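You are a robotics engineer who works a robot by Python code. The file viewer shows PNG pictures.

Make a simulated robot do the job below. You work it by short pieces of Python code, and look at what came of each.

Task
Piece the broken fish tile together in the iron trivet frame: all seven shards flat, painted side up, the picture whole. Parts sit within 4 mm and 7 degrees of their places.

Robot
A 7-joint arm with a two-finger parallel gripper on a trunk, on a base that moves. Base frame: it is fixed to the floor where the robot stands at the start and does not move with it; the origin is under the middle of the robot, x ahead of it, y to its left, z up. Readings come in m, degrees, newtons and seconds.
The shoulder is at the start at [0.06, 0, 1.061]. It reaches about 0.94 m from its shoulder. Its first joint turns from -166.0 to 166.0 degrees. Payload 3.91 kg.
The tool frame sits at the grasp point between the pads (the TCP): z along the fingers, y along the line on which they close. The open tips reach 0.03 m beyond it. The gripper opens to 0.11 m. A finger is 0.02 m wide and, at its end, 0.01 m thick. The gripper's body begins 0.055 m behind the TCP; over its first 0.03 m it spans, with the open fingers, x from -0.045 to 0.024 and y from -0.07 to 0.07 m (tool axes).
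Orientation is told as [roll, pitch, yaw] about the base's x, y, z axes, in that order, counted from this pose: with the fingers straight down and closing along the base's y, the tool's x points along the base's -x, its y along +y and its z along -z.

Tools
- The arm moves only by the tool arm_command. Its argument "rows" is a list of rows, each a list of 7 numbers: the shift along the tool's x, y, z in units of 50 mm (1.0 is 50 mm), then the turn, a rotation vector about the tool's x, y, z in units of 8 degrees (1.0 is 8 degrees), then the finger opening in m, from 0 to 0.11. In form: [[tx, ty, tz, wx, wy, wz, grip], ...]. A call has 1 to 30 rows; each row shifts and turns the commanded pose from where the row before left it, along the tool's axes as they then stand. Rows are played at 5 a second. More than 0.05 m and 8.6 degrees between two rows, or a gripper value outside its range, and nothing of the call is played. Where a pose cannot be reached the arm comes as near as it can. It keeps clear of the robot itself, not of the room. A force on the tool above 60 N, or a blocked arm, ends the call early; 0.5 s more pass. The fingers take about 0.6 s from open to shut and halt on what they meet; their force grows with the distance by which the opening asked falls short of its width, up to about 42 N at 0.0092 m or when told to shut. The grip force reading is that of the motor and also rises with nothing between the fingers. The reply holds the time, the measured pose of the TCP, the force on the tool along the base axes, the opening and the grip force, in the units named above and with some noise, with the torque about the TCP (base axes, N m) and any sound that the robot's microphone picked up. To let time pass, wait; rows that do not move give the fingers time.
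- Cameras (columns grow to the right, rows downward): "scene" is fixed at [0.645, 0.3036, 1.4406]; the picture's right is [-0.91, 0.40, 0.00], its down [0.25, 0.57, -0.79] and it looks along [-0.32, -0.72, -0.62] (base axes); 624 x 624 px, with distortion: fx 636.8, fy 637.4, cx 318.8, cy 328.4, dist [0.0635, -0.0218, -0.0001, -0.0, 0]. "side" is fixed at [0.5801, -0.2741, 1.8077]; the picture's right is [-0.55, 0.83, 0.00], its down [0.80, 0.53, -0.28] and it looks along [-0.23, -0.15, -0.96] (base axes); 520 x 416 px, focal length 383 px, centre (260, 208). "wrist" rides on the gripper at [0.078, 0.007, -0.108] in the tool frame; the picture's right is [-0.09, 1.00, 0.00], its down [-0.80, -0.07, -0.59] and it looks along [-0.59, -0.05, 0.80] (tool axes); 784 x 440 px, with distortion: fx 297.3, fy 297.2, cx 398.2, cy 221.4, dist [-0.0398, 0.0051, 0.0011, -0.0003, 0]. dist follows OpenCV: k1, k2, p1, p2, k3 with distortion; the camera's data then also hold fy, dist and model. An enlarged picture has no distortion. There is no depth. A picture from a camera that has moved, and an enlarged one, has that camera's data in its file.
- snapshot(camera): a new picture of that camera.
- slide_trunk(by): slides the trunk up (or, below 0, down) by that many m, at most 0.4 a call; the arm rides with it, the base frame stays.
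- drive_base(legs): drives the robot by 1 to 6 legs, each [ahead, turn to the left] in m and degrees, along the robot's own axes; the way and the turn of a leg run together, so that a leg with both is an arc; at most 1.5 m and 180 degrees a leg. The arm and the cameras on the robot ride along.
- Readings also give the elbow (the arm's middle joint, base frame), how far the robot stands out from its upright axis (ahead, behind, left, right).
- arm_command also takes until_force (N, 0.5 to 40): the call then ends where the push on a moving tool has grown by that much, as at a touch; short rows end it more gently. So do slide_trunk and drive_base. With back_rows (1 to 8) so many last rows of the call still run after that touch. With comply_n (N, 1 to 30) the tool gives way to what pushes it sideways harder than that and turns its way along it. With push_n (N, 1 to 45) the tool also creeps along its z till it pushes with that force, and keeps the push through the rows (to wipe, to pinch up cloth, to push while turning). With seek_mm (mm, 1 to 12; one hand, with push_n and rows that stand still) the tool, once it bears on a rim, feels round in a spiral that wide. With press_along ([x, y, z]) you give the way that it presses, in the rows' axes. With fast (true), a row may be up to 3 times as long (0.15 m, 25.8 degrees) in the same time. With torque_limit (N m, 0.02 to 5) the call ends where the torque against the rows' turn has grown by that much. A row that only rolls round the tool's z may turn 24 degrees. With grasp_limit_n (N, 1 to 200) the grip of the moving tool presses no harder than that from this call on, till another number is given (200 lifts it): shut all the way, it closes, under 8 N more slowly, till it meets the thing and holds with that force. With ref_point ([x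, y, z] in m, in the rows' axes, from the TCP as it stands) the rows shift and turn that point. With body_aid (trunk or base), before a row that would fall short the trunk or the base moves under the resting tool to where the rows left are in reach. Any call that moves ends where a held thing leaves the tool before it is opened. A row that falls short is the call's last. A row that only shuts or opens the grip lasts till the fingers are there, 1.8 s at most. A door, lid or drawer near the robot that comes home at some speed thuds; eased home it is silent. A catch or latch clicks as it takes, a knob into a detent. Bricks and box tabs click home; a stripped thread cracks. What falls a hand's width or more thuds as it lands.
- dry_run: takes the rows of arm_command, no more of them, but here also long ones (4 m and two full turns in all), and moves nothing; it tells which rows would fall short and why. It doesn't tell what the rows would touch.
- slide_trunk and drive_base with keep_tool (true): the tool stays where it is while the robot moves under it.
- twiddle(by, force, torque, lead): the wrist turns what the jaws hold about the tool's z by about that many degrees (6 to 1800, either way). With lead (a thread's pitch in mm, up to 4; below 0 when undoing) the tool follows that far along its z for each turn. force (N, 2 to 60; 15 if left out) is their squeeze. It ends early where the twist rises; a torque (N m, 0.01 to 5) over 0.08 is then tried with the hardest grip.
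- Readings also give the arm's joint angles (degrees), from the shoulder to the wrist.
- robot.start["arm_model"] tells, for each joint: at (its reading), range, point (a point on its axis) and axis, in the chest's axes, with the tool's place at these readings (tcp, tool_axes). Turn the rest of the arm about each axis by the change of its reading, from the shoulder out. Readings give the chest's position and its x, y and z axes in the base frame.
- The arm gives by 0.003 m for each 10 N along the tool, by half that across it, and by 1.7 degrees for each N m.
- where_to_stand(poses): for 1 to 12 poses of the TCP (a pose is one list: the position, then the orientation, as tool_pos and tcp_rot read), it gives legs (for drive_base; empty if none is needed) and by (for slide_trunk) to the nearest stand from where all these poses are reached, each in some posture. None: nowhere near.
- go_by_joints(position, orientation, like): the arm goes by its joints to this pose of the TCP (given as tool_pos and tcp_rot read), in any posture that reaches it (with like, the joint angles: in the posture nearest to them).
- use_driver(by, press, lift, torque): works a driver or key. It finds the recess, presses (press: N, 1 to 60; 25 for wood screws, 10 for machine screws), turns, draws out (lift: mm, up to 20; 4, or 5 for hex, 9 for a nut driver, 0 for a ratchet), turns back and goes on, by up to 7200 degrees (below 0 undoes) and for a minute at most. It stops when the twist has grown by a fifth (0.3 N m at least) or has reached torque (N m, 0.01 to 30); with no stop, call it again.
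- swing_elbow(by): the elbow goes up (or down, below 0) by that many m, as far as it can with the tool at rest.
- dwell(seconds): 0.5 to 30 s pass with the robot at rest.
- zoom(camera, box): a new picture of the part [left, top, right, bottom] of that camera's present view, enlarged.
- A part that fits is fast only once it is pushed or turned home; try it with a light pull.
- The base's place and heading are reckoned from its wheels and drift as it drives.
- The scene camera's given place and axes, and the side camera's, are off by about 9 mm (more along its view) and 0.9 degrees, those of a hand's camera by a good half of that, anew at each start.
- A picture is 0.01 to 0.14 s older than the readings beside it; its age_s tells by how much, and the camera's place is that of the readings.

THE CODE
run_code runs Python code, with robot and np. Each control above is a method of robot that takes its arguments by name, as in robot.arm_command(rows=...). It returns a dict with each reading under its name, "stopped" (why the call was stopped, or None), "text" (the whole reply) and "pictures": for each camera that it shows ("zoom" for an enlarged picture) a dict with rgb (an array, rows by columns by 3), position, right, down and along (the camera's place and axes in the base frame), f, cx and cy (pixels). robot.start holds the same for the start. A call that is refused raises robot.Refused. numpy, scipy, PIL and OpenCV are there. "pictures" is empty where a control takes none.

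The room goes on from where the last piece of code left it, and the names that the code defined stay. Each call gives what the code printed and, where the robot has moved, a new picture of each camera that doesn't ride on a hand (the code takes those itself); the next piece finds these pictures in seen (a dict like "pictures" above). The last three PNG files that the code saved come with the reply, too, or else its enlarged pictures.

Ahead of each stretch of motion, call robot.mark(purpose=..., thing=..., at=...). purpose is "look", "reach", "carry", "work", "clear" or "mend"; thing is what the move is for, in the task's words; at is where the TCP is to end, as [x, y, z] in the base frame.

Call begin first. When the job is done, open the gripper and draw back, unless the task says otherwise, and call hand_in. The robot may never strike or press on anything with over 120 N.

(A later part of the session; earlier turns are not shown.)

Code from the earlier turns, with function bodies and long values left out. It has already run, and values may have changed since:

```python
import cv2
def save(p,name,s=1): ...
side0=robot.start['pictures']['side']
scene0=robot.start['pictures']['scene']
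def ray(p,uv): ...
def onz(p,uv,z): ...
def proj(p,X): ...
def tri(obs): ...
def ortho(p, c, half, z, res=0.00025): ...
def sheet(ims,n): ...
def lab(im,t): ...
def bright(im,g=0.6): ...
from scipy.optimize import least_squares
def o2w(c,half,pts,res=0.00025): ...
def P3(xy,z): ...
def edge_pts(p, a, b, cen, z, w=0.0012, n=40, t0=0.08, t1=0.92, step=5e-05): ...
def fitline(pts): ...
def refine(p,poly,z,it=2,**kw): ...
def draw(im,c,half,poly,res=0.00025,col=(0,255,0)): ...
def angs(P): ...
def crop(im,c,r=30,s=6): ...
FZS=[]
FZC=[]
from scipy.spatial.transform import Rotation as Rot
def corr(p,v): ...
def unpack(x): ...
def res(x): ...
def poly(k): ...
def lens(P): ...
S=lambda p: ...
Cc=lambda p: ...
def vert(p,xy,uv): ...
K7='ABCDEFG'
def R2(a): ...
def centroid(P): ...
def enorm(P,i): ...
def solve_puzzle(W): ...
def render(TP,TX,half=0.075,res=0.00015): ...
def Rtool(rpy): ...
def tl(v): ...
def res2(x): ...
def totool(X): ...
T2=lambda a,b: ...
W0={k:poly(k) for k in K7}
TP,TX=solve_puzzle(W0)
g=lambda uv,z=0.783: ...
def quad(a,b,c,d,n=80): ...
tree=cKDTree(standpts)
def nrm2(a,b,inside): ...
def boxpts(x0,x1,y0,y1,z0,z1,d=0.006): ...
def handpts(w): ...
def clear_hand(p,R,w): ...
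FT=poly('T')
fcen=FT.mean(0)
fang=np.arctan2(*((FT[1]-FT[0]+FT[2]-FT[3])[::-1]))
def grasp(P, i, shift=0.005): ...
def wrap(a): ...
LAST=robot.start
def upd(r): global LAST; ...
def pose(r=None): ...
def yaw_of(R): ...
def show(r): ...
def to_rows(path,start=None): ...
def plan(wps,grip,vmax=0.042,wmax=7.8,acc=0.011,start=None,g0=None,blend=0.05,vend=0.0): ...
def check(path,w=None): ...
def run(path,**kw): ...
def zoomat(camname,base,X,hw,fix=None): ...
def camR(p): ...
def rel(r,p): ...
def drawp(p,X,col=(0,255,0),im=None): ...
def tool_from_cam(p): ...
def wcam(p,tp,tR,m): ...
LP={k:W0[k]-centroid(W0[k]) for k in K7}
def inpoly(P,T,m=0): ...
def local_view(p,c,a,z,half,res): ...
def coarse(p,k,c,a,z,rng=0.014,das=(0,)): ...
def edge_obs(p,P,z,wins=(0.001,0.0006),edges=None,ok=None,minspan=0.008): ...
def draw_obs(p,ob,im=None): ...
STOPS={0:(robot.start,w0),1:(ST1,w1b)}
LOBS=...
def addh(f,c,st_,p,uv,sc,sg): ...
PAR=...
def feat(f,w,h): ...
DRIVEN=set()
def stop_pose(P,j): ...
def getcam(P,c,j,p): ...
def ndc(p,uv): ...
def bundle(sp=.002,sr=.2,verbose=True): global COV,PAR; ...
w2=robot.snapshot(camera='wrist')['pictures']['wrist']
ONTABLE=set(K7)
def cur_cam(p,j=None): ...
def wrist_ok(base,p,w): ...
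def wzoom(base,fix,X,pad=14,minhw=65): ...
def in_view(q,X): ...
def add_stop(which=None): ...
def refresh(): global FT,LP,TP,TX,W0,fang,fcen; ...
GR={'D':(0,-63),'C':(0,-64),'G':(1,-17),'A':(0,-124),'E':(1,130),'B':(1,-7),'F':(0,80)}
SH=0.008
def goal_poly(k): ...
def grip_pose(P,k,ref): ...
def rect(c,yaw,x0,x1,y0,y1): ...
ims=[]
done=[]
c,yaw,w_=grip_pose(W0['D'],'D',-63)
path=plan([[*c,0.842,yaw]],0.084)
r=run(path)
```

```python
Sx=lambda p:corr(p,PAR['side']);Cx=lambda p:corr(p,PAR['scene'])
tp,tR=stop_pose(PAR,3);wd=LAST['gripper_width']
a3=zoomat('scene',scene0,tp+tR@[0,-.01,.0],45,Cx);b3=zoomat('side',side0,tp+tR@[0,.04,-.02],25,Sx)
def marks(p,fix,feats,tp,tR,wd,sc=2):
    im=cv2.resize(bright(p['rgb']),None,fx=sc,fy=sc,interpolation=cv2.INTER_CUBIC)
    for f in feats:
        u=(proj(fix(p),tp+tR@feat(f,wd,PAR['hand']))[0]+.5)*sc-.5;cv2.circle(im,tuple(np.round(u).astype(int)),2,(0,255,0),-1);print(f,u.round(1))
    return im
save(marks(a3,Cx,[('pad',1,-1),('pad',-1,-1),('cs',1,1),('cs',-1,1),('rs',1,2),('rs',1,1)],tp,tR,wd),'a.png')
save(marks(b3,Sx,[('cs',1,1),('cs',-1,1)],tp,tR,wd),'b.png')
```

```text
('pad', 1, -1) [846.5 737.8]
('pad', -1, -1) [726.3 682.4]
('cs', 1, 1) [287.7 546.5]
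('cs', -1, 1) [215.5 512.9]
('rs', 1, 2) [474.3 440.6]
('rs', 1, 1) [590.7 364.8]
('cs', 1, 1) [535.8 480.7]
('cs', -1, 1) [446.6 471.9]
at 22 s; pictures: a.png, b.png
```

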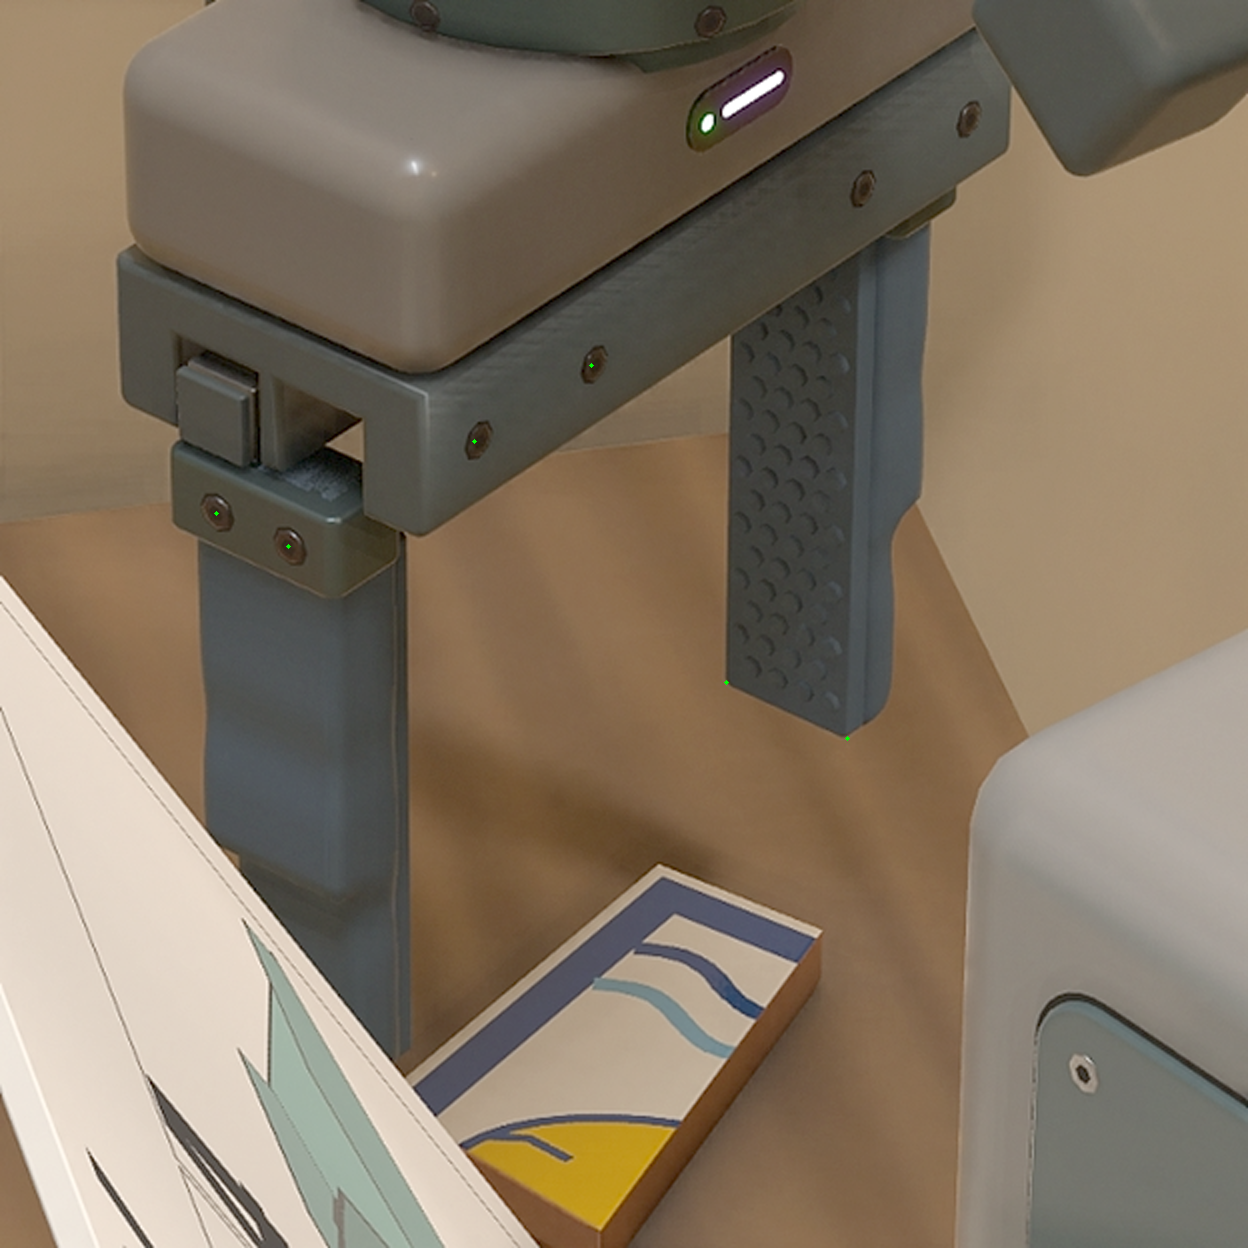

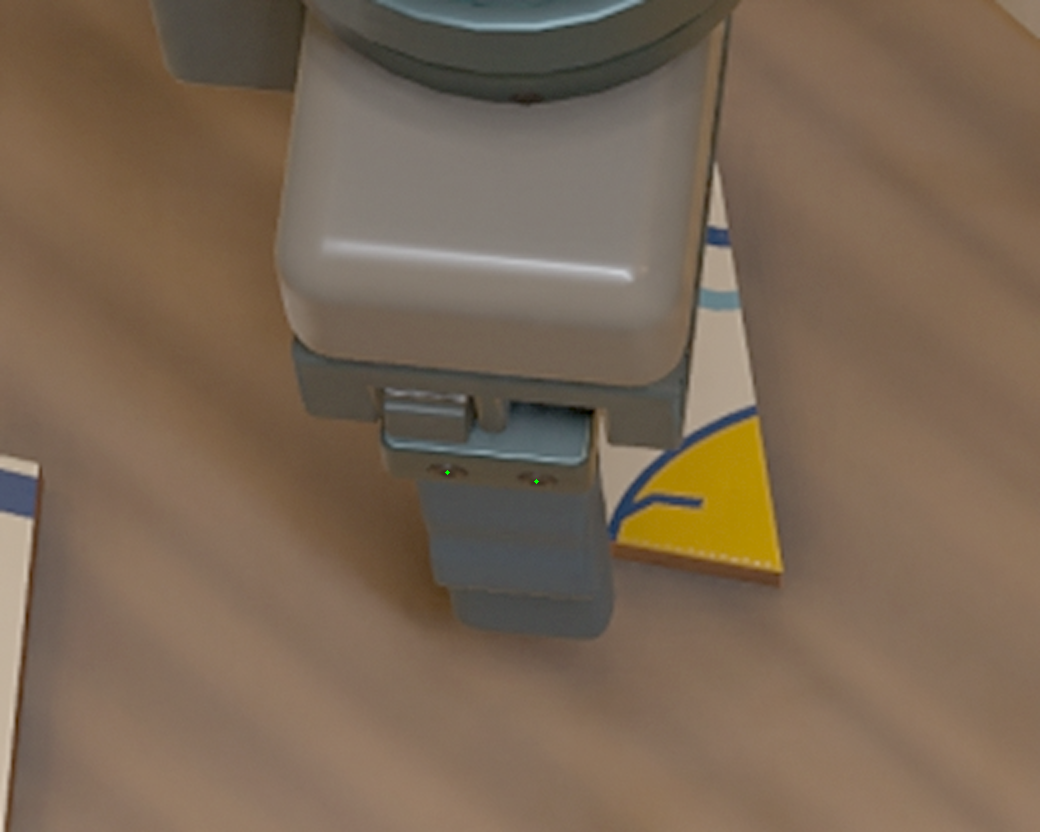

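```python
for f,uv in [(('pad',1,-1),(847,738)),(('pad',-1,-1),(726,682)),(('cs',1,1),(289,546)),(('cs',-1,1),(216,513)),(('rs',1,2),(479,440)),(('rs',1,1),(595,365)),(('rs',1,-1),(863,188)),(('rs',1,-2),(969,119))]: addh(f,'scene',3,a3,uv,2,.0002)
for f,uv in [(('cs',1,1),(536,479)),(('cs',-1,1),(447,471))]: addh(f,'side',3,b3,uv,2,.0002)
bundle();refresh()
DEPTH=0.0038
cur=stop_pose(PAR,3);c,yaw,w_=grip_pose(W0['D'],'D',-63)
path=plan([[*c,PAR['z'][0]+.03-DEPTH,yaw]],w_+.010,vmax=.012,acc=.005,start=cur,g0=.084);print(len(path))
r=upd(robot.arm_command(rows=to_rows(path,cur)));show(r)
j=add_stop('D');bundle()
tp,tR=stop_pose(PAR,j);print('target',c,yaw,'depth mm',(PAR['z'][0]+.03-tp[2])*1000,yaw_of(tR),tR[:,2])
```

```text
rms [np.float64(0.45), np.float64(0.55), np.float64(0.22)] cost 30.5
big hand []
side [-2.1  -0.21  3.6   0.44  0.18  0.25] sd [2.02 1.87 3.87 0.06 0.08 0.13]
scene [ -2.05 -14.09   8.69   0.64   0.47  -0.3 ] sd [2.55 1.4  4.1  0.03 0.11 0.09]
mount [-2.97 -2.84 -3.41 -0.52 -0.28  0.67] sd [0.4  0.23 0.6  0.1  0.08 0.07]
z [0.7897687  0.80166151] [0.00122597 0.0012089 ] hand [  9.71   0.65  23.29  25.11  45.76 -63.75   5.46  16.   -48.15] odo [-0.00046658  0.00048741 -0.00234143] frame [147.1 147.2 147.1 147.2]
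0 fit [-0.0831 -0.3972  1.0643] -camreading [-0.23 -0.24 -0.51  0.12  0.15  0.06] -reading [ 0.77 -0.81 -0.72  0.02  0.09  0.1 ]
1 fit [ 0.2904 -0.5084  1.0012] -camreading [0.44 1.37 0.34 0.09 0.   0.01] -reading [ 1.38 -1.75  0.75  0.08  0.02 -0.01]
2 fit [ 0.2899 -0.5053  1.0004] -camreading [-0.22  0.89 -0.6   0.08  0.03 -0.15] -reading [ 0.34  0.08 -0.25  0.05 -0.   -0.14]
3 fit [ 0.2857 -0.5288  0.8432] -camreading [-1.03  0.85  0.23  0.02 -0.02 -0.12] -reading [-0.28  0.3   1.46  0.03 -0.03 -0.04]
half 0.0656274487389804 gap 0.0013505019331085417 rms 0.009752344513237157 0.022746624281880234
5
t 23.8 pos [0.2863, -0.532, 0.8147] rot [0.1, -0.1, -63.0] F [-0.5, 0.3, 0.1] w 0.0738 ff 0.0 stop None
  q [-17.6, 49.2, -1.0, 135.1, -9.6, -4.4, 16.1] elbow [0.2817, -0.5175, 1.3698] trunk [-0.597, 0.013]
D 0.92 [ 0.5 -0.5] [(0, 48), (1, 60), (2, 60), (3, 60)]
rms [np.float64(0.45), np.float64(0.56), np.float64(0.21)] cost 30.8
big hand []
side [-2.09 -0.13  3.44  0.44  0.17  0.25] sd [2.02 1.83 3.8  0.06 0.08 0.13]
scene [ -2.08 -14.     8.48   0.64   0.47  -0.3 ] sd [2.54 1.31 4.   0.03 0.11 0.09]
mount [-2.97 -2.83 -3.45 -0.51 -0.28  0.67] sd [0.38 0.23 0.58 0.1  0.08 0.07]
z [0.78963927 0.80153524] [0.00105417 0.00104277] hand [  9.71   0.66  23.29  25.12  45.77 -63.78   5.46  16.03 -48.17] odo [-0.00072515  0.00078544 -0.00206264] frame [147.2 147.2 147.1 147.2]
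0 fit [-0.0832 -0.3972  1.0642] -camreading [-0.28 -0.23 -0.56  0.12  0.15  0.06] -reading [ 0.73 -0.8  -0.77  0.02  0.09  0.1 ]
1 fit [ 0.2904 -0.5084  1.0012] -camreading [ 0.48  1.35  0.26  0.08 -0.    0.01] -reading [ 1.41 -1.78  0.67  0.08  0.01 -0.01]
2 fit [ 0.29   -0.5053  1.0004] -camreading [-0.19  0.86 -0.68  0.07  0.02 -0.15] -reading [ 0.37  0.05 -0.33  0.04 -0.01 -0.14]
3 fit [ 0.2858 -0.5288  0.843 ] -camreading [-1.    0.81  0.11  0.02 -0.02 -0.11] -reading [-0.25  0.27  1.34  0.03 -0.03 -0.04]
4 fit [ 0.2844 -0.5316  0.8158] -camreading [-1.45  1.69  0.33  0.01  0.05 -0.08] -reading [-1.94  0.4   1.05 -0.09  0.11 -0.17]
target [ 0.28477075 -0.53067452] -62.891596158869646 depth mm 3.889199254714204 -63.168689556555975 [ 4.46774867e-04 -2.37559270e-03 -9.99997078e-01]
at 24 s; pictures: scene, side, a.png
```

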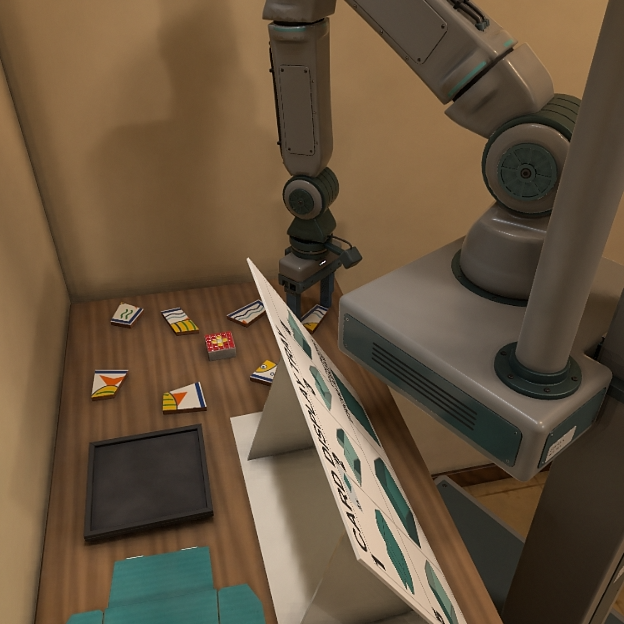

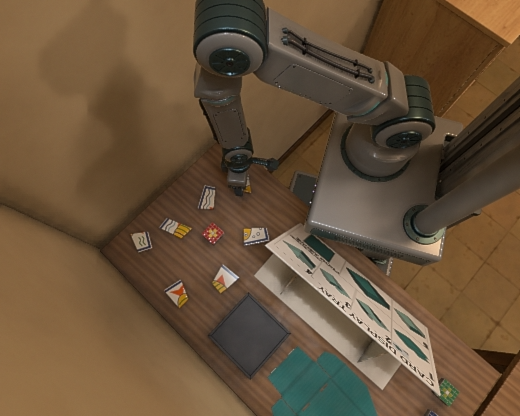

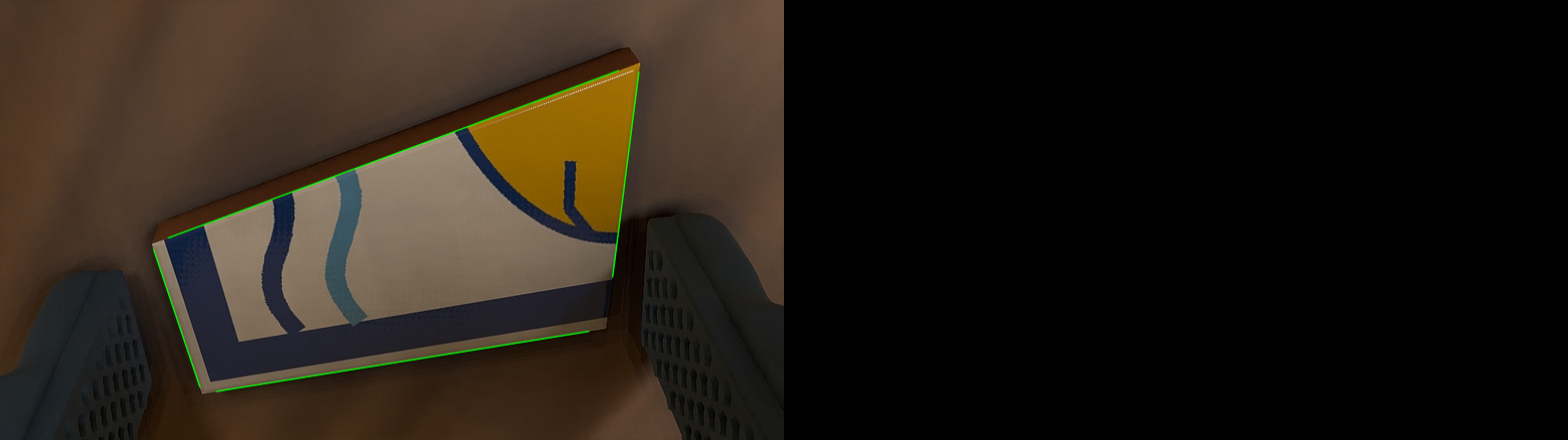

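```python
RD=Rtool([0,0,0])
def line_res(q,ob,X):
    out=[]
    for i,uv,n in ob:
        A,B=X[i]-q['position'],X[(i+1)%len(X)]-q['position'];N=np.cross(A,B);N/=np.linalg.norm(N)
        out+=list(ray(q,uv)@N*np.linalg.norm(A+B)/2)
    return np.array(out)
def body(k,v): return P3(LP[k],0)@(Rot.from_rotvec([v[3],v[4],0])*Rot.from_rotvec([0,0,v[5]])).as_matrix().T+v[:3]
def in_hand(k,v0,name='a.png'):
    """pose of shard k's top in upright hand axes (tool at the origin, yaw 0)"""
    base=robot.snapshot(camera='wrist')['pictures']['wrist'];fix=lambda p:wcam(p,np.zeros(3),RD,PAR['mount'])
    p=wzoom(base,fix,body(k,v0),pad=18);q=fix(p)
    sc,c,a=coarse(q,k,v0[:2],v0[5],v0[2],rng=.006,das=np.arange(-8,8.1,1))
    v=np.r_[c,v0[2],0,0,a]
    for it,wins in enumerate([(.0014,.0007),(.0006,)]):
        X=body(k,v);flat=onz(q,proj(q,X),v0[2])[:,:2]
        ob=edge_obs(q,flat,v0[2],wins=wins,ok=wrist_ok(base,p,LAST['gripper_width']))
        so=least_squares(lambda v:np.r_[line_res(q,ob,body(k,v))/.00004,v[3:5]/.03,(v[2]-v0[2])/.002],v,x_scale=.001);v=so.x
    print(k,'match %.2f'%sc,[(o[0],o[2]) for o in ob],'xy',(v[:2]*1000).round(2),'depth %.2f'%((v[2]+.03)*1000),'tilt',np.degrees(v[3:5]).round(2),'turn %.2f'%np.degrees(v[5]),'res',abs(so.fun[:-3]).max().round(1))
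    if name: save(bright(draw_obs(p,ob),.7),name)
    return v,(p,ob)
def expect_in_hand(k,tp,tR):
    y=np.radians(yaw_of(tR));return np.r_[R2(-y)@(centroid(W0[k])-tp[:2]),PAR['z'][0]-tp[2],0,0,-y]
refresh();v0=expect_in_hand('D',tp,tR);print(v0[:3]*1000,np.degrees(v0[5]))
robot.mark(purpose='reach',thing='shard with the fish mouth',at=[float(x) for x in tp])
r=upd(robot.arm_command(rows=[[0,0,0,0,0,0,0.0]],grasp_limit_n=14));show(r)
vD,_=in_hand('D',v0)
```

```text
half 0.06563994971657924 gap 0.001343991433988867 rms 0.009653259545736469 0.023923330094682838
[ -8.60033972   3.22204209 -26.11080075] 63.168689556555975
t 25.0 pos [0.2863, -0.532, 0.8144] rot [0.1, -0.1, -63.0] F [0.8, -0.4, 0.1] w 0.0631 ff 11.4 stop None
  q [-17.7, 49.2, -1.0, 135.0, -9.6, -4.4, 16.1] elbow [0.2822, -0.5219, 1.3715] trunk [-0.597, 0.013]
D match 0.89 [(0, 30), (1, 60), (3, 60)] xy [-8.63  2.4 ] depth 4.33 tilt [0.04 0.11] turn 63.30 res 0.2
at 25 s; pictures: scene, side, a.png
```

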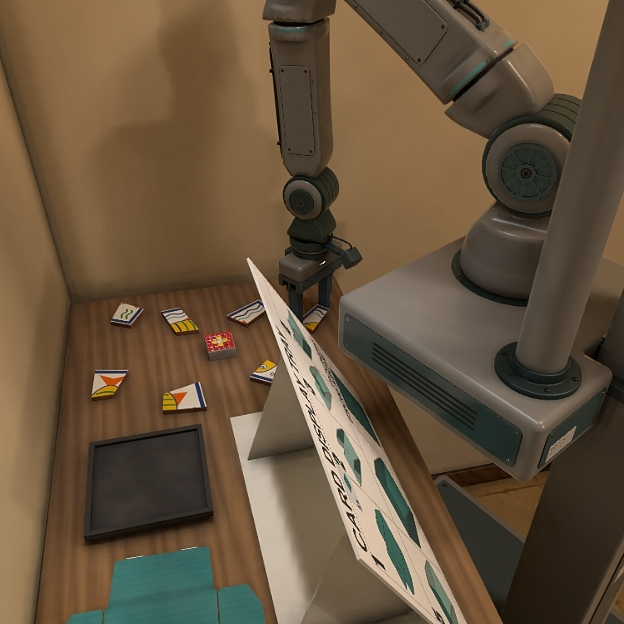

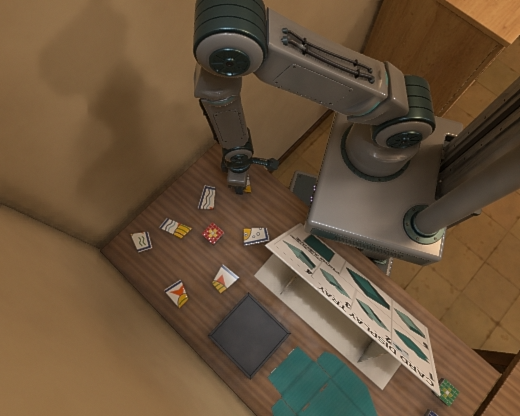

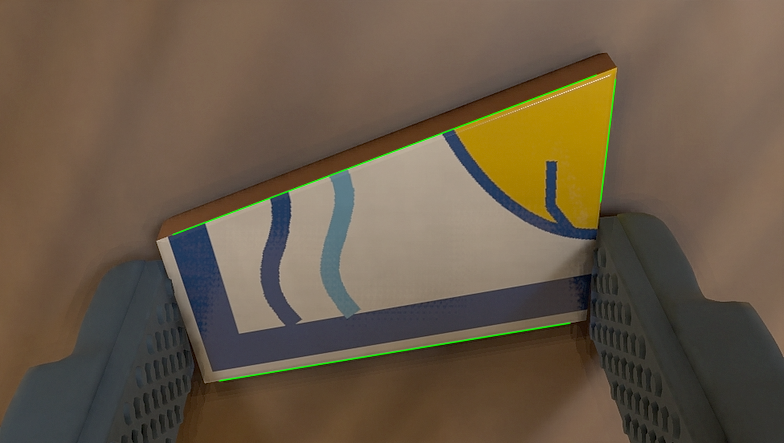

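```python
SHO=np.array([0.1067,-0.2622,1.152])
def clear_arm(p,R):
    wc=p-R[:,2]*.205;d=wc-SHO;L=np.linalg.norm(d);u=d/L;up=np.array([0,0,1.])-u*u[2];up/=np.linalg.norm(up);sd=np.cross(u,up)
    a=(0.352**2+L*L-0.382**2)/(2*L);h=np.sqrt(max(0.352**2-a*a,0));out=[]
    for sw in np.radians([-12,0,12]):
        el=wc-u*a+h*(up*np.cos(sw)+sd*np.sin(sw));X=wc+np.linspace(0,1,30)[:,None]*(el-wc)
        out.append(tree.query(X)[0].min()-np.float64(.055))
    return min(out)
def check(path,w=None):
    c=np.array([(*clear_hand(p,R,w or max(gr,.03)),clear_arm(p,R)) for p,R,gr in path]);print(len(path),'rows; least clearance stand/wall/block/forearm mm',(c.min(0)*1000).round(0),'at rows',c.argmin(0))
THICK=0.009;RIM=0.0047
def zfloor(): return PAR['z'][1]-RIM
OUT={'D':(-.0003,-.0003),'C':(-.0003,.0003),'G':(-.0002,.0003),'A':(.0003,.0003),'E':(.0003,-.0003),'B':(-.0003,0),'F':(.0002,0)}
def goal(k):
    a=fang+np.pi/2;return fcen+R2(a)@(TX[k][:2]+OUT[k]),TX[k][2]+a
def tool_for(k,v,lift,ref):
    c,a=goal(k);yaw=ref+wrap(np.degrees(a-v[5])-ref)
    return np.r_[c-R2(np.radians(yaw))@v[:2],zfloor()+THICK+lift-v[2],yaw]
def est_pose():
    b=robot.snapshot(camera='wrist')['pictures']['wrist'];STOPS[-1]=(LAST,b);DRIVEN.add(-1);P=dict(PAR);P['s-1']=np.zeros(6);o=stop_pose(P,-1);del STOPS[-1];return o
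def still(path,n=2): return path+[path[-1]]*n
ONTABLE.discard('D')
cur=(tp+[0,0,-.0004],tR);T=tool_for('D',vD,.016,-15);print(T)
path=still(plan([[tp[0],tp[1],.875,-63],[.53,-.49,.885,-25],[T[0]-.005,T[1]-.01,.875,T[3]],T],0.0,start=cur,blend=[.035,.1,.025]));check(path,.064)
rows=to_rows(path,cur);print(robot.dry_run(rows=rows)['text'])
```

```text
[  0.66803744  -0.32708685   0.84750664 -15.32077934]
18 rows; least clearance stand/wall/block/forearm mm [44. 10. 45. 95.] at rows [ 9 15  5  8]
every row is in reach
at 25 s; pictures: scene, side
```

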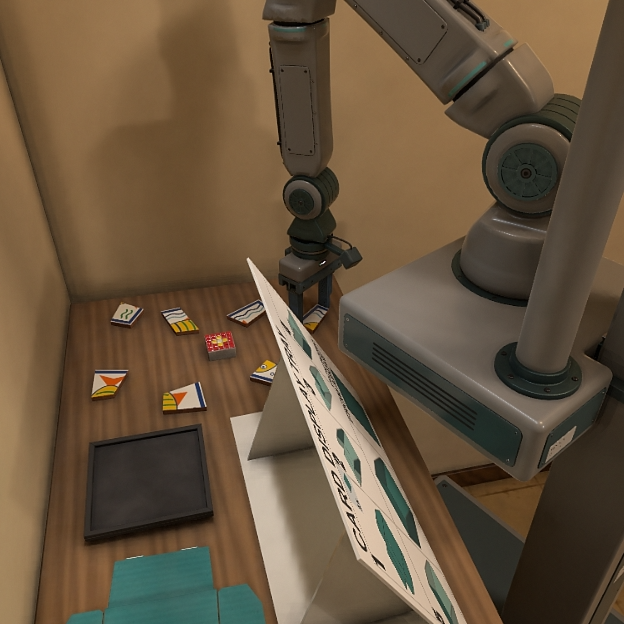

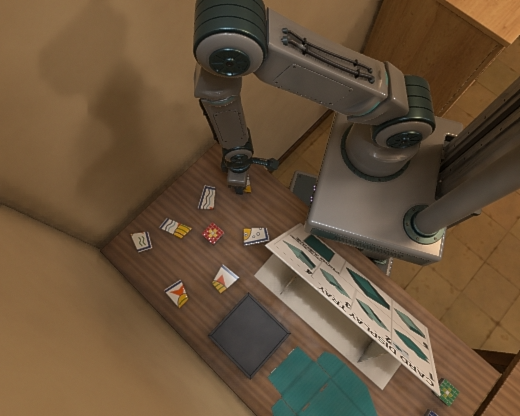

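```python
g2=lambda uv,z=PAR['z'][0]-THICK:onz(Sx(side0),np.array(uv)/2.5,z)[0]
walls=[nrm2(g2((250,623)),g2((638,1038)),np.array([0,0])),nrm2(g2((250,623)),g2((563,337)),np.array([0,0]))];print(walls);check(path,.064)
robot.mark(purpose='carry',thing='shard with the fish mouth',at=[float(T[0]),float(T[1]),float(T[2]-.016)])
r=upd(robot.arm_command(rows=rows));show(r)
wb=robot.snapshot(camera='wrist')['pictures']['wrist'];save(bright(wb['rgb']),'b.png',1.5)
vD2,_=in_hand('D',vD);print(est_pose()[0])
sc_=zoomat('scene',scene0,np.r_[T[:2],.815],45,Cx);save(bright(sc_['rgb']),'c.png',1.5)
```

```text
[(array([-0.98275971,  0.18488742]), np.float64(-0.7811600364563053)), (array([0.186459  , 0.98246274]), np.float64(-0.6063833866691455))]
18 rows; least clearance stand/wall/block/forearm mm [44. 14. 45. 95.] at rows [ 9 15  5  8]
t 28.7 pos [0.6672, -0.3275, 0.8473] rot [0.1, 0.0, -15.0] F [0.0, -1.2, -0.4] w 0.0631 ff 12.2 stop None
  q [-60.0, 58.0, 9.8, 89.3, -14.9, 34.0, 19.2] elbow [0.4417, -0.3389, 1.3231] trunk [-0.597, 0.013]
D match 0.90 [(0, 30), (1, 60), (3, 60)] xy [-8.65  2.42] depth 4.35 tilt [-0.01  0.15] turn 63.30 res 0.1
[ 0.6686539  -0.32745175  0.84708904]
at 29 s; pictures: scene, side, b.png, a.png, c.png
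```

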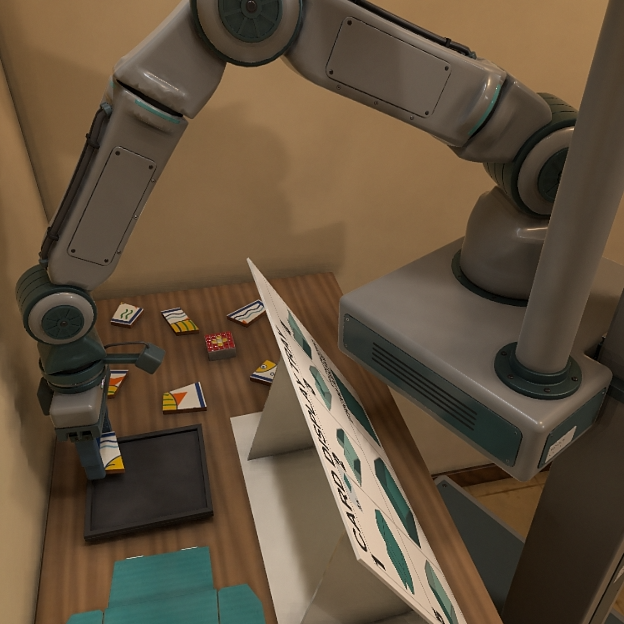

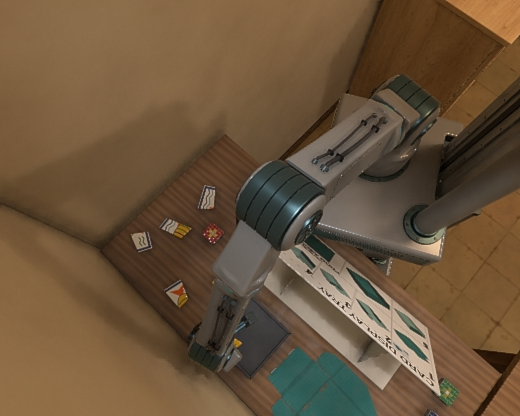

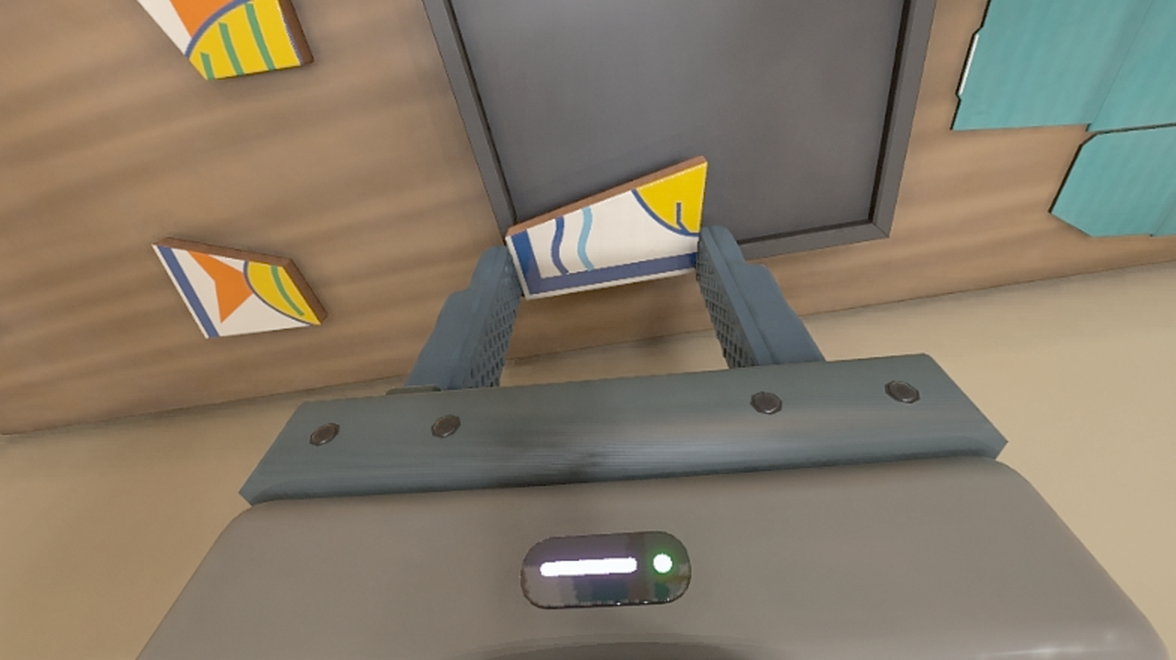

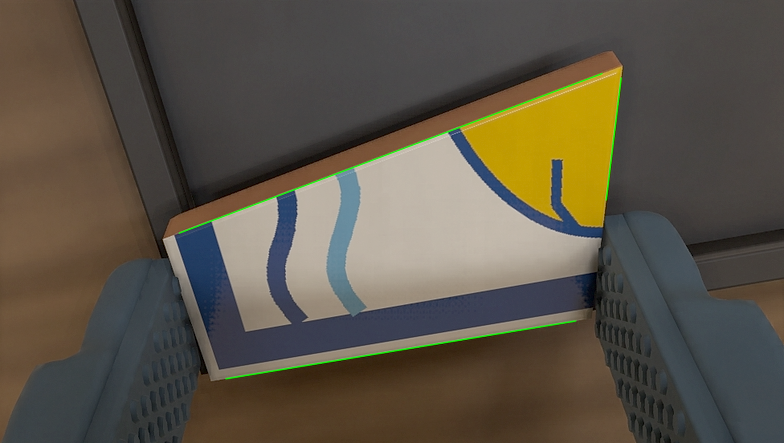

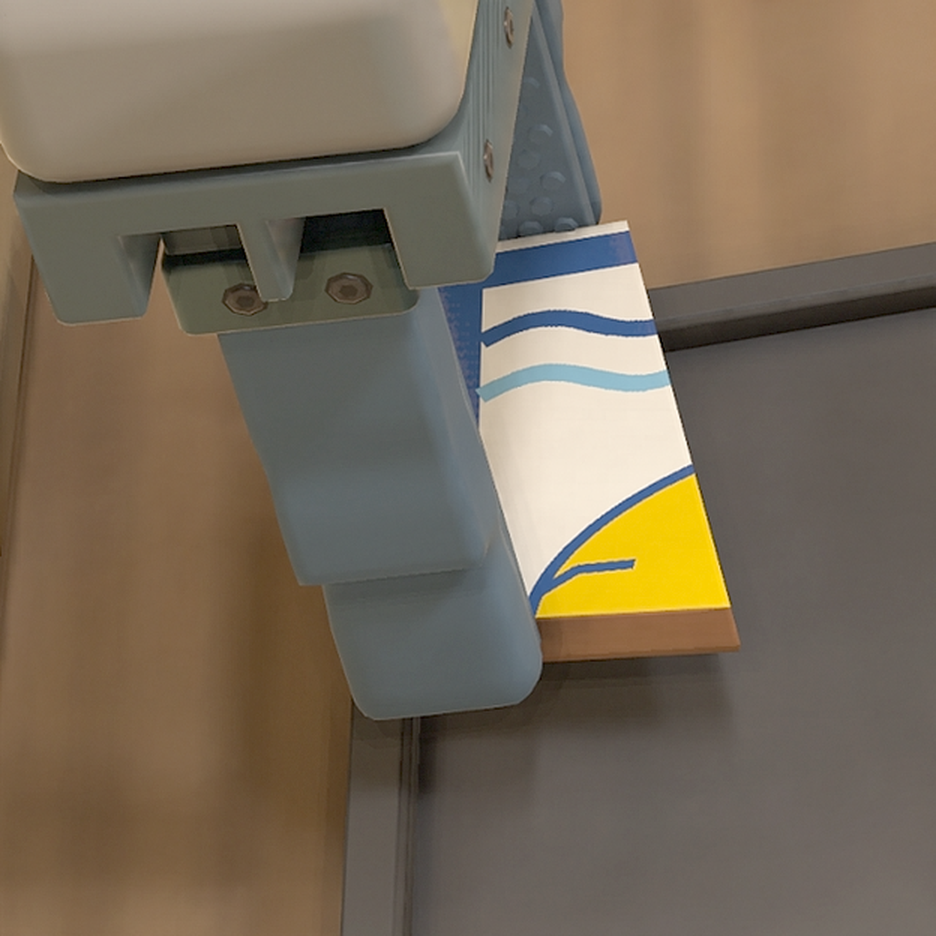

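```python
def gain(p,g_=2.5): q=dict(p);q['rgb']=p['rgb'].astype(np.float32)*g_;return q
def add_frame(j,held=None):
    base=STOPS[j][1];fix=lambda p:getcam(PAR,'wrist',j,p);Q=PAR['T'].reshape(4,2);z=PAR['z'][1];ims=[]
    for i in range(4):
        a,b=Q[i],Q[(i+1)%4];X=P3(a+np.linspace(0,1,40)[:,None]*(b-a),z);vis=in_view(fix(base),X)
        if vis.sum()<8: continue
        if (fix(base)['position'][:2]-a)@enorm(Q,i)>0: continue
        p=wzoom(base,fix,X[vis]);q=fix(p)
        ob=edge_obs(gain(q),Q,z,wins=(.0018,.0007),edges=[i],ok=wrist_ok(base,p,LAST['gripper_width']))
        print('frame',[(o[0],o[2]) for o in ob]);ims.append(cv2.resize(bright(draw_obs(p,ob)),(784,440)))
        LOBS.extend([('T','wrist',j,p,i,uv) for i,uv,n in ob])
    if ims: save(sheet(ims,2),'b.png')
j=add_stop();bundle(verbose=False);add_frame(j);bundle();refresh()
def held_world(k,v,tp,tR): return tp+body(k,v)@(tR@RD.T).T
tp,tR=stop_pose(PAR,j);vD2,_=in_hand('D',vD2,None);X=held_world('D',vD2,tp,tR)
q=Cx(sc_);ob=edge_obs(q,X[:,:2],X[:,2].mean(),wins=(.0012,.0006));print([(o[0],o[2]) for o in ob],(line_res(q,ob,X)*1000).round(2))
save(drawp(q,X,(255,0,255),draw_obs(q,ob)),'c.png',1.5)
print('off goal mm',((centroid(X[:,:2])-goal('D')[0])*1000).round(2),'bottom above floor',(X[:,2]-THICK-zfloor())*1000)
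```

```text
G 0.96 [3.5 0. ] [(0, 59), (1, 60), (2, 58), (3, 60)]
frame [(0, 23)]
frame [(1, 31)]
frame [(2, 32)]
rms [np.float64(0.47), np.float64(0.56), np.float64(0.41)] cost 35.9
big hand []
side [-2.32  0.25  1.47  0.44  0.17  0.26] sd [2.   1.76 3.17 0.06 0.08 0.13]
scene [ -2.54 -13.75   6.46   0.64   0.48  -0.29] sd [2.51 1.24 3.35 0.03 0.11 0.09]
mount [-2.77 -2.76 -3.72 -0.53 -0.3   0.68] sd [0.34 0.22 0.48 0.09 0.08 0.07]
z [0.78933524 0.80124703] [0.00091625 0.00090989] hand [  9.73   0.75  23.34  25.18  45.88 -63.95   5.47  16.17 -48.33] odo [-0.00106705  0.00083196 -0.00154652] frame [147.4 147.6 147.5 147.6]
0 fit [-0.0836 -0.3971  1.0644] -camreading [-0.69 -0.11 -0.35  0.11  0.14  0.06] -reading [ 0.32 -0.68 -0.56  0.02  0.08  0.09]
1 fit [ 0.2907 -0.5086  1.0012] -camreading [ 0.78  1.16  0.33  0.1  -0.01  0.02] -reading [ 1.71 -1.97  0.74  0.09  0.   -0.  ]
2 fit [ 0.2903 -0.5055  1.0004] -camreading [ 0.1   0.68 -0.62  0.08  0.01 -0.14] -reading [ 0.66 -0.13 -0.27  0.06 -0.01 -0.13]
3 fit [ 0.286  -0.5291  0.8428] -camreading [-0.7   0.57 -0.15  0.03 -0.03 -0.11] -reading [ 0.04  0.02  1.09  0.04 -0.04 -0.03]
4 fit [ 0.2846 -0.5318  0.8154] -camreading [-1.16  1.45  0.03  0.01  0.04 -0.07] -reading [-1.66  0.15  0.75 -0.09  0.1  -0.15]
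5 fit [ 0.6665 -0.3267  0.8472] -camreading [-2.66  1.05  0.11 -0.08 -0.01 -0.13] -reading [-0.74  0.77 -0.1  -0.07  0.06 -0.15]
half 0.06577082682950149 gap 0.001336950638410545 rms 0.01055257466829315 0.02403749809513911
D match 0.90 [(0, 30), (1, 60), (3, 60)] xy [-8.68  2.43] depth 4.38 tilt [-0.01  0.17] turn 63.29 res 0.1
[(0, 37), (2, 32), (3, 60)] [ 0.    0.04 -0.04 -0.01  0.05  0.02]
off goal mm [-2.72  0.28] bottom above floor [16.1283707  15.98735189 15.96292528 16.05617013]
at 29 s; pictures: a.png, b.png, c.png
```

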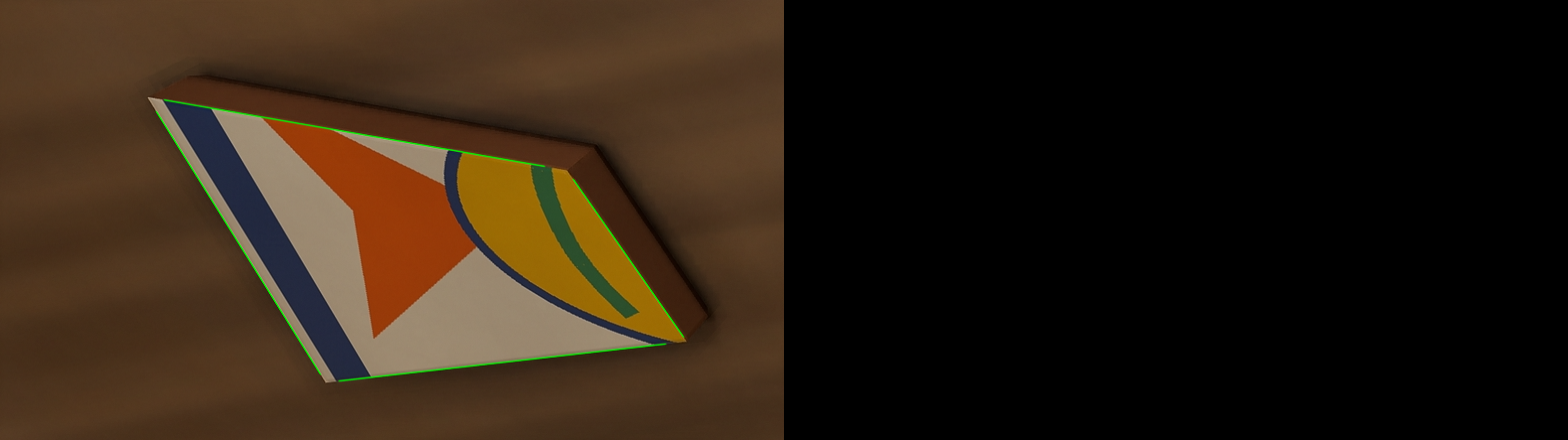

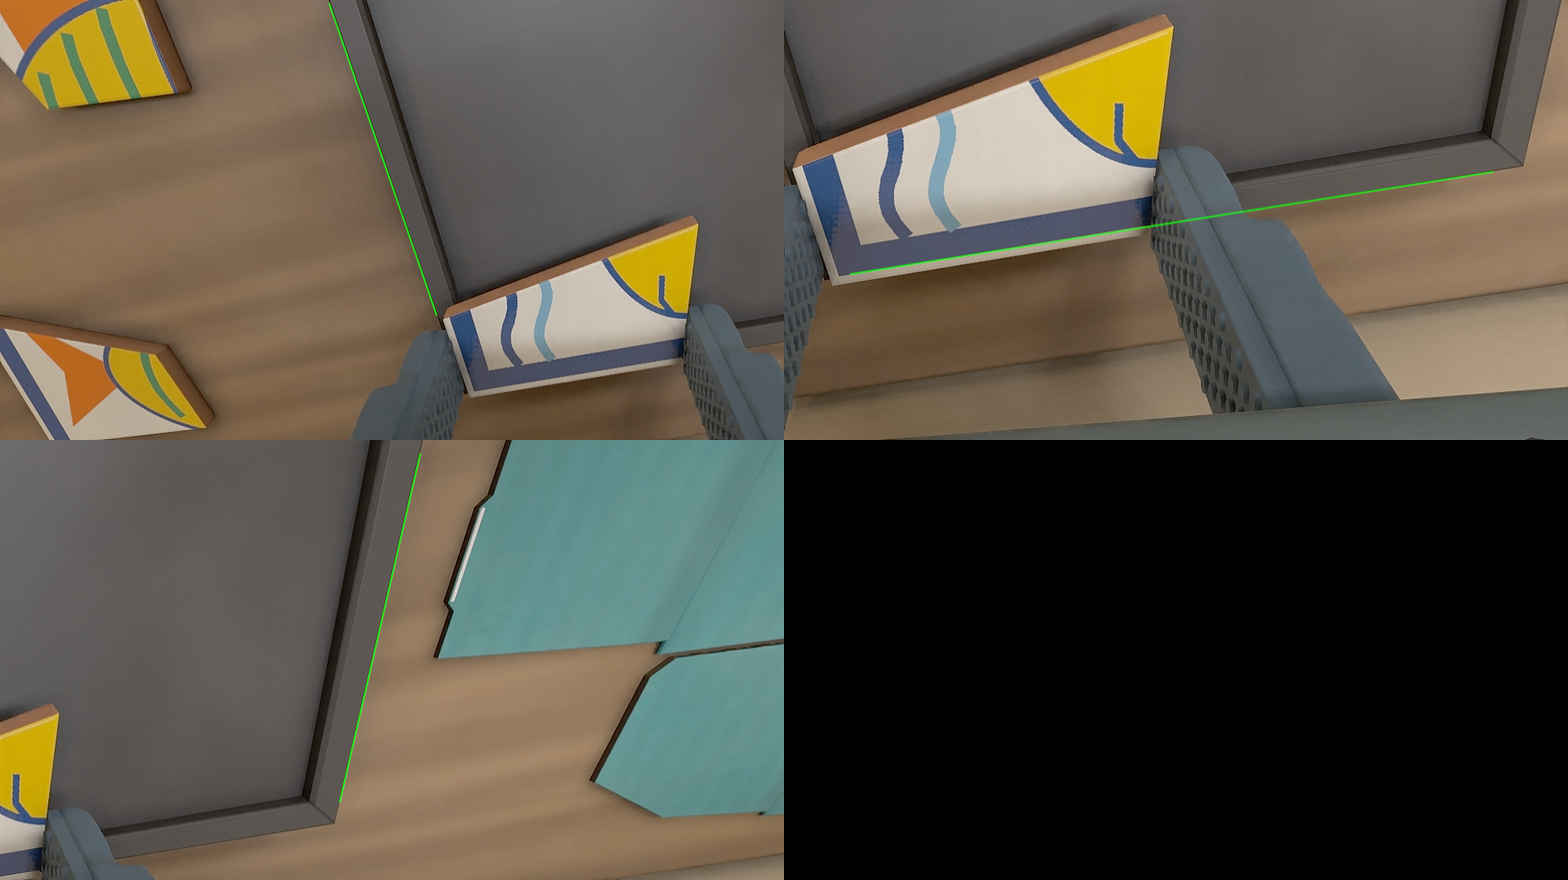

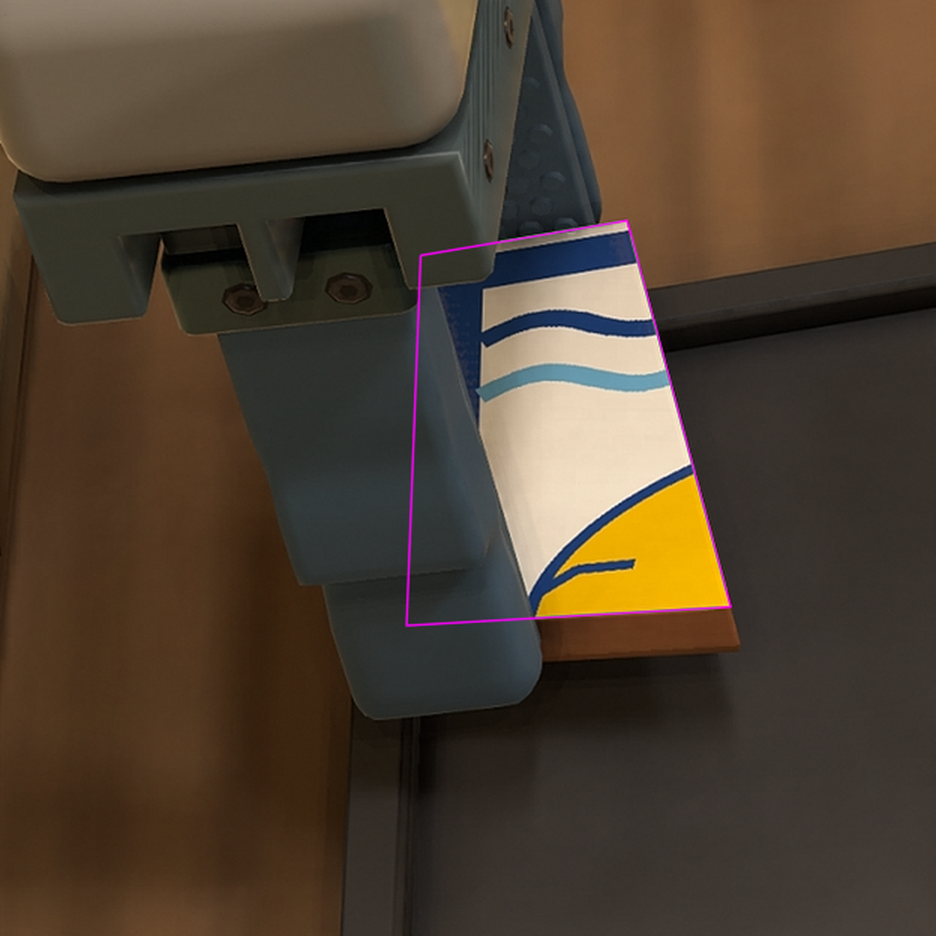

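```python
# drop the one frame edge that ran on across the held shard, and freeze the calibration
LOBS=[o for o in LOBS if not(o[0]=='T' and o[4]==1)];bundle(verbose=False);refresh()
zf=tri([(Sx(FZS[0]),(266,253)),(Cx(FZC[0]),(210,402))])[0][2];zf2=tri([(Sx(FZS[1]),(329,198)),(Cx(FZC[1]),(350,374))])[0][2]
inner=np.array([onz(Sx(FZS[i]),uv,zf)[0,:2] for i,uv in enumerate([(266,253),(329,198),(275,129),(220,199)])]);print('rim',PAR['z'][1]-zf,PAR['z'][1]-zf2,'inner',((inner-fcen)@R2(fang)*1000).round(2))
WORLD={k:(centroid(W0[k]),0.,PAR['z'][0]) for k in ONTABLE}
def wpoly(k):
    if k=='T': return P3(FT,PAR['z'][1])
    c,a,z=WORLD[k];return P3(LP[k]@R2(a).T+c,z)
def hand_mask(q,tp,tR,w,extra=(),er=9,wrist=False):
    H,Wd=q['rgb'].shape[:2];m=np.ones((H,Wd),np.uint8);h=w/2+.0005
    bxs=[(-.0101,.0101,h,h+.0105,0,.0302),(-.0101,.0101,-h-.0105,-h,0,.0302),(-.012,.012,h,h+.016,-.055,0.004),(-.012,.012,-h-.016,-h,-.055,0.004),(-.024,.024,-.058,.058,-.1,-.054)]
    if not wrist: bxs+=[(-.046,-.02,-.017,.017,-.095,-.057),(.02,.11,-.012,.026,-.14,-.095),(-.045,.045,-.045,.045,-.25,-.1)]
    for X in [tp+np.array([[x,y,z] for x in b[:2] for y in b[2:4] for z in b[4:]])@tR.T for b in bxs]+list(extra):
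        cv2.fillConvexPoly(m,cv2.convexHull(np.clip(proj(q,X),-2e4,2e4).astype(np.int32)),0)
    m=cv2.erode(m,np.ones((er,er),np.uint8))
    return lambda uv:m[np.clip(uv[:,1].astype(int),0,H-1),np.clip(uv[:,0].astype(int),0,Wd-1)]>0
def prism(X): return np.vstack([X,X-[0,0,THICK]])
def locate(held=None,v=None,guess=None,pics=True):
    """true pose of the tool from the hand camera (shards, frame) and, with a held shard, the scene camera"""
    e0=est_pose();tp,tR=guess or e0;base=robot.snapshot(camera='wrist')['pictures']['wrist'];w=LAST['gripper_width'];ims=[];Z={}
    fix=lambda p:wcam(p,tp,tR,PAR['mount'])
    if held: v,(ph,obh)=in_hand(held,v,None);ims.append(draw_obs(ph,obh))
    for k in WORLD:
        X=wpoly(k);Xs=np.vstack([X,(X+np.roll(X,1,0))/2]);vis=in_view(fix(base),Xs)
        if vis.sum()>=4: Z[k,None]=wzoom(base,fix,X)
    for i in range(4):
        X=wpoly('T');X=X[i]+np.linspace(0,1,40)[:,None]*(X[(i+1)%4]-X[i]);vis=in_view(fix(base),X)
        if vis.sum()>=8 and (fix(base)['position'][:2]-FT[i])@enorm(FT,i)<-.003: Z['T',i]=wzoom(base,fix,X[vis])
    if held: ps=Cx(zoomat('scene',scene0,held_world(held,v,tp,tR),40,Cx))
    # rough shift first
    sh=[]
    for (k,i),p in Z.items():
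        if k!='T':
            c,a,z=WORLD[k];sc,c2,_=coarse(fix(p),k,c,a,z,rng=.007)
            if sc>.6: sh.append(np.r_[c-c2,sc])
    if sh and guess is None: sh=np.array(sh);tp=tp+np.r_[sh[sh[:,2].argmax(),:2],0]
    for wins in [(.002,.0007) if guess is None else (.001,.0006),(.0005,)]:
        OB=[];ex=[prism(held_world(held,v,tp,tR))] if held else []
        for (k,i),p in Z.items():
            q=fix(p);X=wpoly(k);ex2=ex+([prism(wpoly(m)) for m in WORLD] if k=='T' else [])
            ob=edge_obs(gain(q,2.5 if k=='T' else 1.3),X[:,:2],X[0,2],wins=wins if k=='T' or k in ONTABLE else (min(wins[0],.0011),wins[-1]),edges=None if i is None else [i],ok=hand_mask(q,tp,tR,w,ex2,er=15,wrist=True))
            if ob: OB.append((k,p,ob))
        obs_=[]
        if held:
            X=held_world(held,v,tp,tR);obs_=edge_obs(ps,X[:,:2],X[:,2].mean(),wins=wins,ok=hand_mask(ps,tp,tR,w,er=15))
        def un(x): return e0[0]+x[:3],Rot.from_rotvec(x[3:]).as_matrix()@e0[1]
        def f(x):
            a,b=un(x);r=[line_res(wcam(p,a,b,PAR['mount']),ob,wpoly(k))/(.00012 if k=='T' else .00007) for k,p,ob in OB]
            if obs_: r.append(line_res(ps,obs_,held_world(held,v,a,b))/.0001)
            return np.concatenate(r+[x/np.r_[.003,.003,.001,np.radians([.1,.1,.2])]])
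        so=least_squares(f,np.r_[tp-e0[0],Rot.from_matrix(tR@e0[1].T).as_rotvec()],x_scale=.001,loss='cauchy',f_scale=2);tp,tR=un(so.x)
    sd=np.sqrt(np.diag(np.linalg.inv(so.jac.T@so.jac)))
    print('tool',tp.round(4),'yaw %.2f'%yaw_of(tR),'lean',np.degrees(tR[:2,2]).round(2),'vs reading',(so.x[:3]*1000).round(1),'sd',(sd[:3]*1000).round(2),'edges',[(k,len(ob)) for k,p,ob in OB],len(obs_),'res max %.1f rms %.1f'%(abs(so.fun).max(),np.sqrt(np.mean(so.fun**2))))
    if pics:
        ims+=[draw_obs(p,ob) for k,p,ob in OB]
        if held: im=draw_obs(ps,obs_);ims.append(cv2.copyMakeBorder(im,0,0,244,244,cv2.BORDER_CONSTANT))
        if ims: save(sheet([cv2.resize(bright(i_,.7),(588,330),interpolation=cv2.INTER_AREA) for i_ in ims],3),'a.png')
    if held:
        X=held_world(held,v,tp,tR);c,a=goal(held)
        print('  shard off goal mm',((centroid(X[:,:2])-c)*1000).round(2),'deg %.2f'%wrap(yaw_of(tR)+np.degrees(v[5]-a)),'bottom over floor',((X[:,2]-THICK-zfloor())*1000).round(1))
    return (tp,tR),v
cur,vD2=locate('D',vD2)
T=tool_for('D',vD2,.0065,-15)
robot.mark(purpose='carry',thing='shard with the fish mouth',at=[float(T[0]),float(T[1]),float(T[2]-.0065)])
path=still(plan([T],0.0,vmax=.008,acc=.004,start=cur),2);r=upd(robot.arm_command(rows=to_rows(path,cur)));show(r)
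cur,vD2=locate('D',vD2,guess=path[-1][:2])
```

```text
half 0.06577413470086413 gap 0.0013403276417957258 rms 0.0100596430988116 0.023679361673537014
rim 0.004633754673506352 0.0045392161560458 inner [[-66.43 -66.54]
 [ 66.77 -66.49]
 [ 66.83  66.65]
 [-66.79  66.96]]
D match 0.90 [(0, 30), (1, 60), (3, 60)] xy [-8.67  2.44] depth 4.36 tilt [-0.01  0.15] turn 63.29 res 0.1
tool [ 0.6665 -0.3267  0.8472] yaw -15.15 lean [-0.06  0.04] vs reading [-1.8  0.6  0.1] sd [0.07 0.07 0.07] edges [('G', 4), ('T', 1), ('T', 1), ('T', 1)] 2 res max 0.8 rms 0.4
  shard off goal mm [-2.73  0.25] deg 0.17 bottom over floor [16.1 16.  15.9 16. ]
t 29.8 pos [0.67, -0.3268, 0.8372] rot [0.2, 0.1, -15.5] F [1.5, 0.9, -0.3] w 0.0631 ff 12.2 stop None
  q [-60.2, 59.4, 9.6, 88.1, -14.8, 33.8, 19.6] elbow [0.4494, -0.3348, 1.3109] trunk [-0.597, 0.013]
D match 0.91 [(0, 30), (1, 60), (3, 60)] xy [-8.68  2.44] depth 4.39 tilt [-0.02  0.12] turn 63.28 res 0.1
tool [ 0.6696 -0.3267  0.8374] yaw -15.70 lean [-0.05  0.02] vs reading [-1.7  0.9  0.7] sd [0.08 0.08 0.08] edges [('G', 4), ('T', 1), ('T', 1), ('T', 1)] 2 res max 1.8 rms 0.7
  shard off goal mm [0.42 0.32] deg -0.38 bottom over floor [6.3 6.2 6.2 6.2]
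at 30 s; pictures: scene, side, a.png
```

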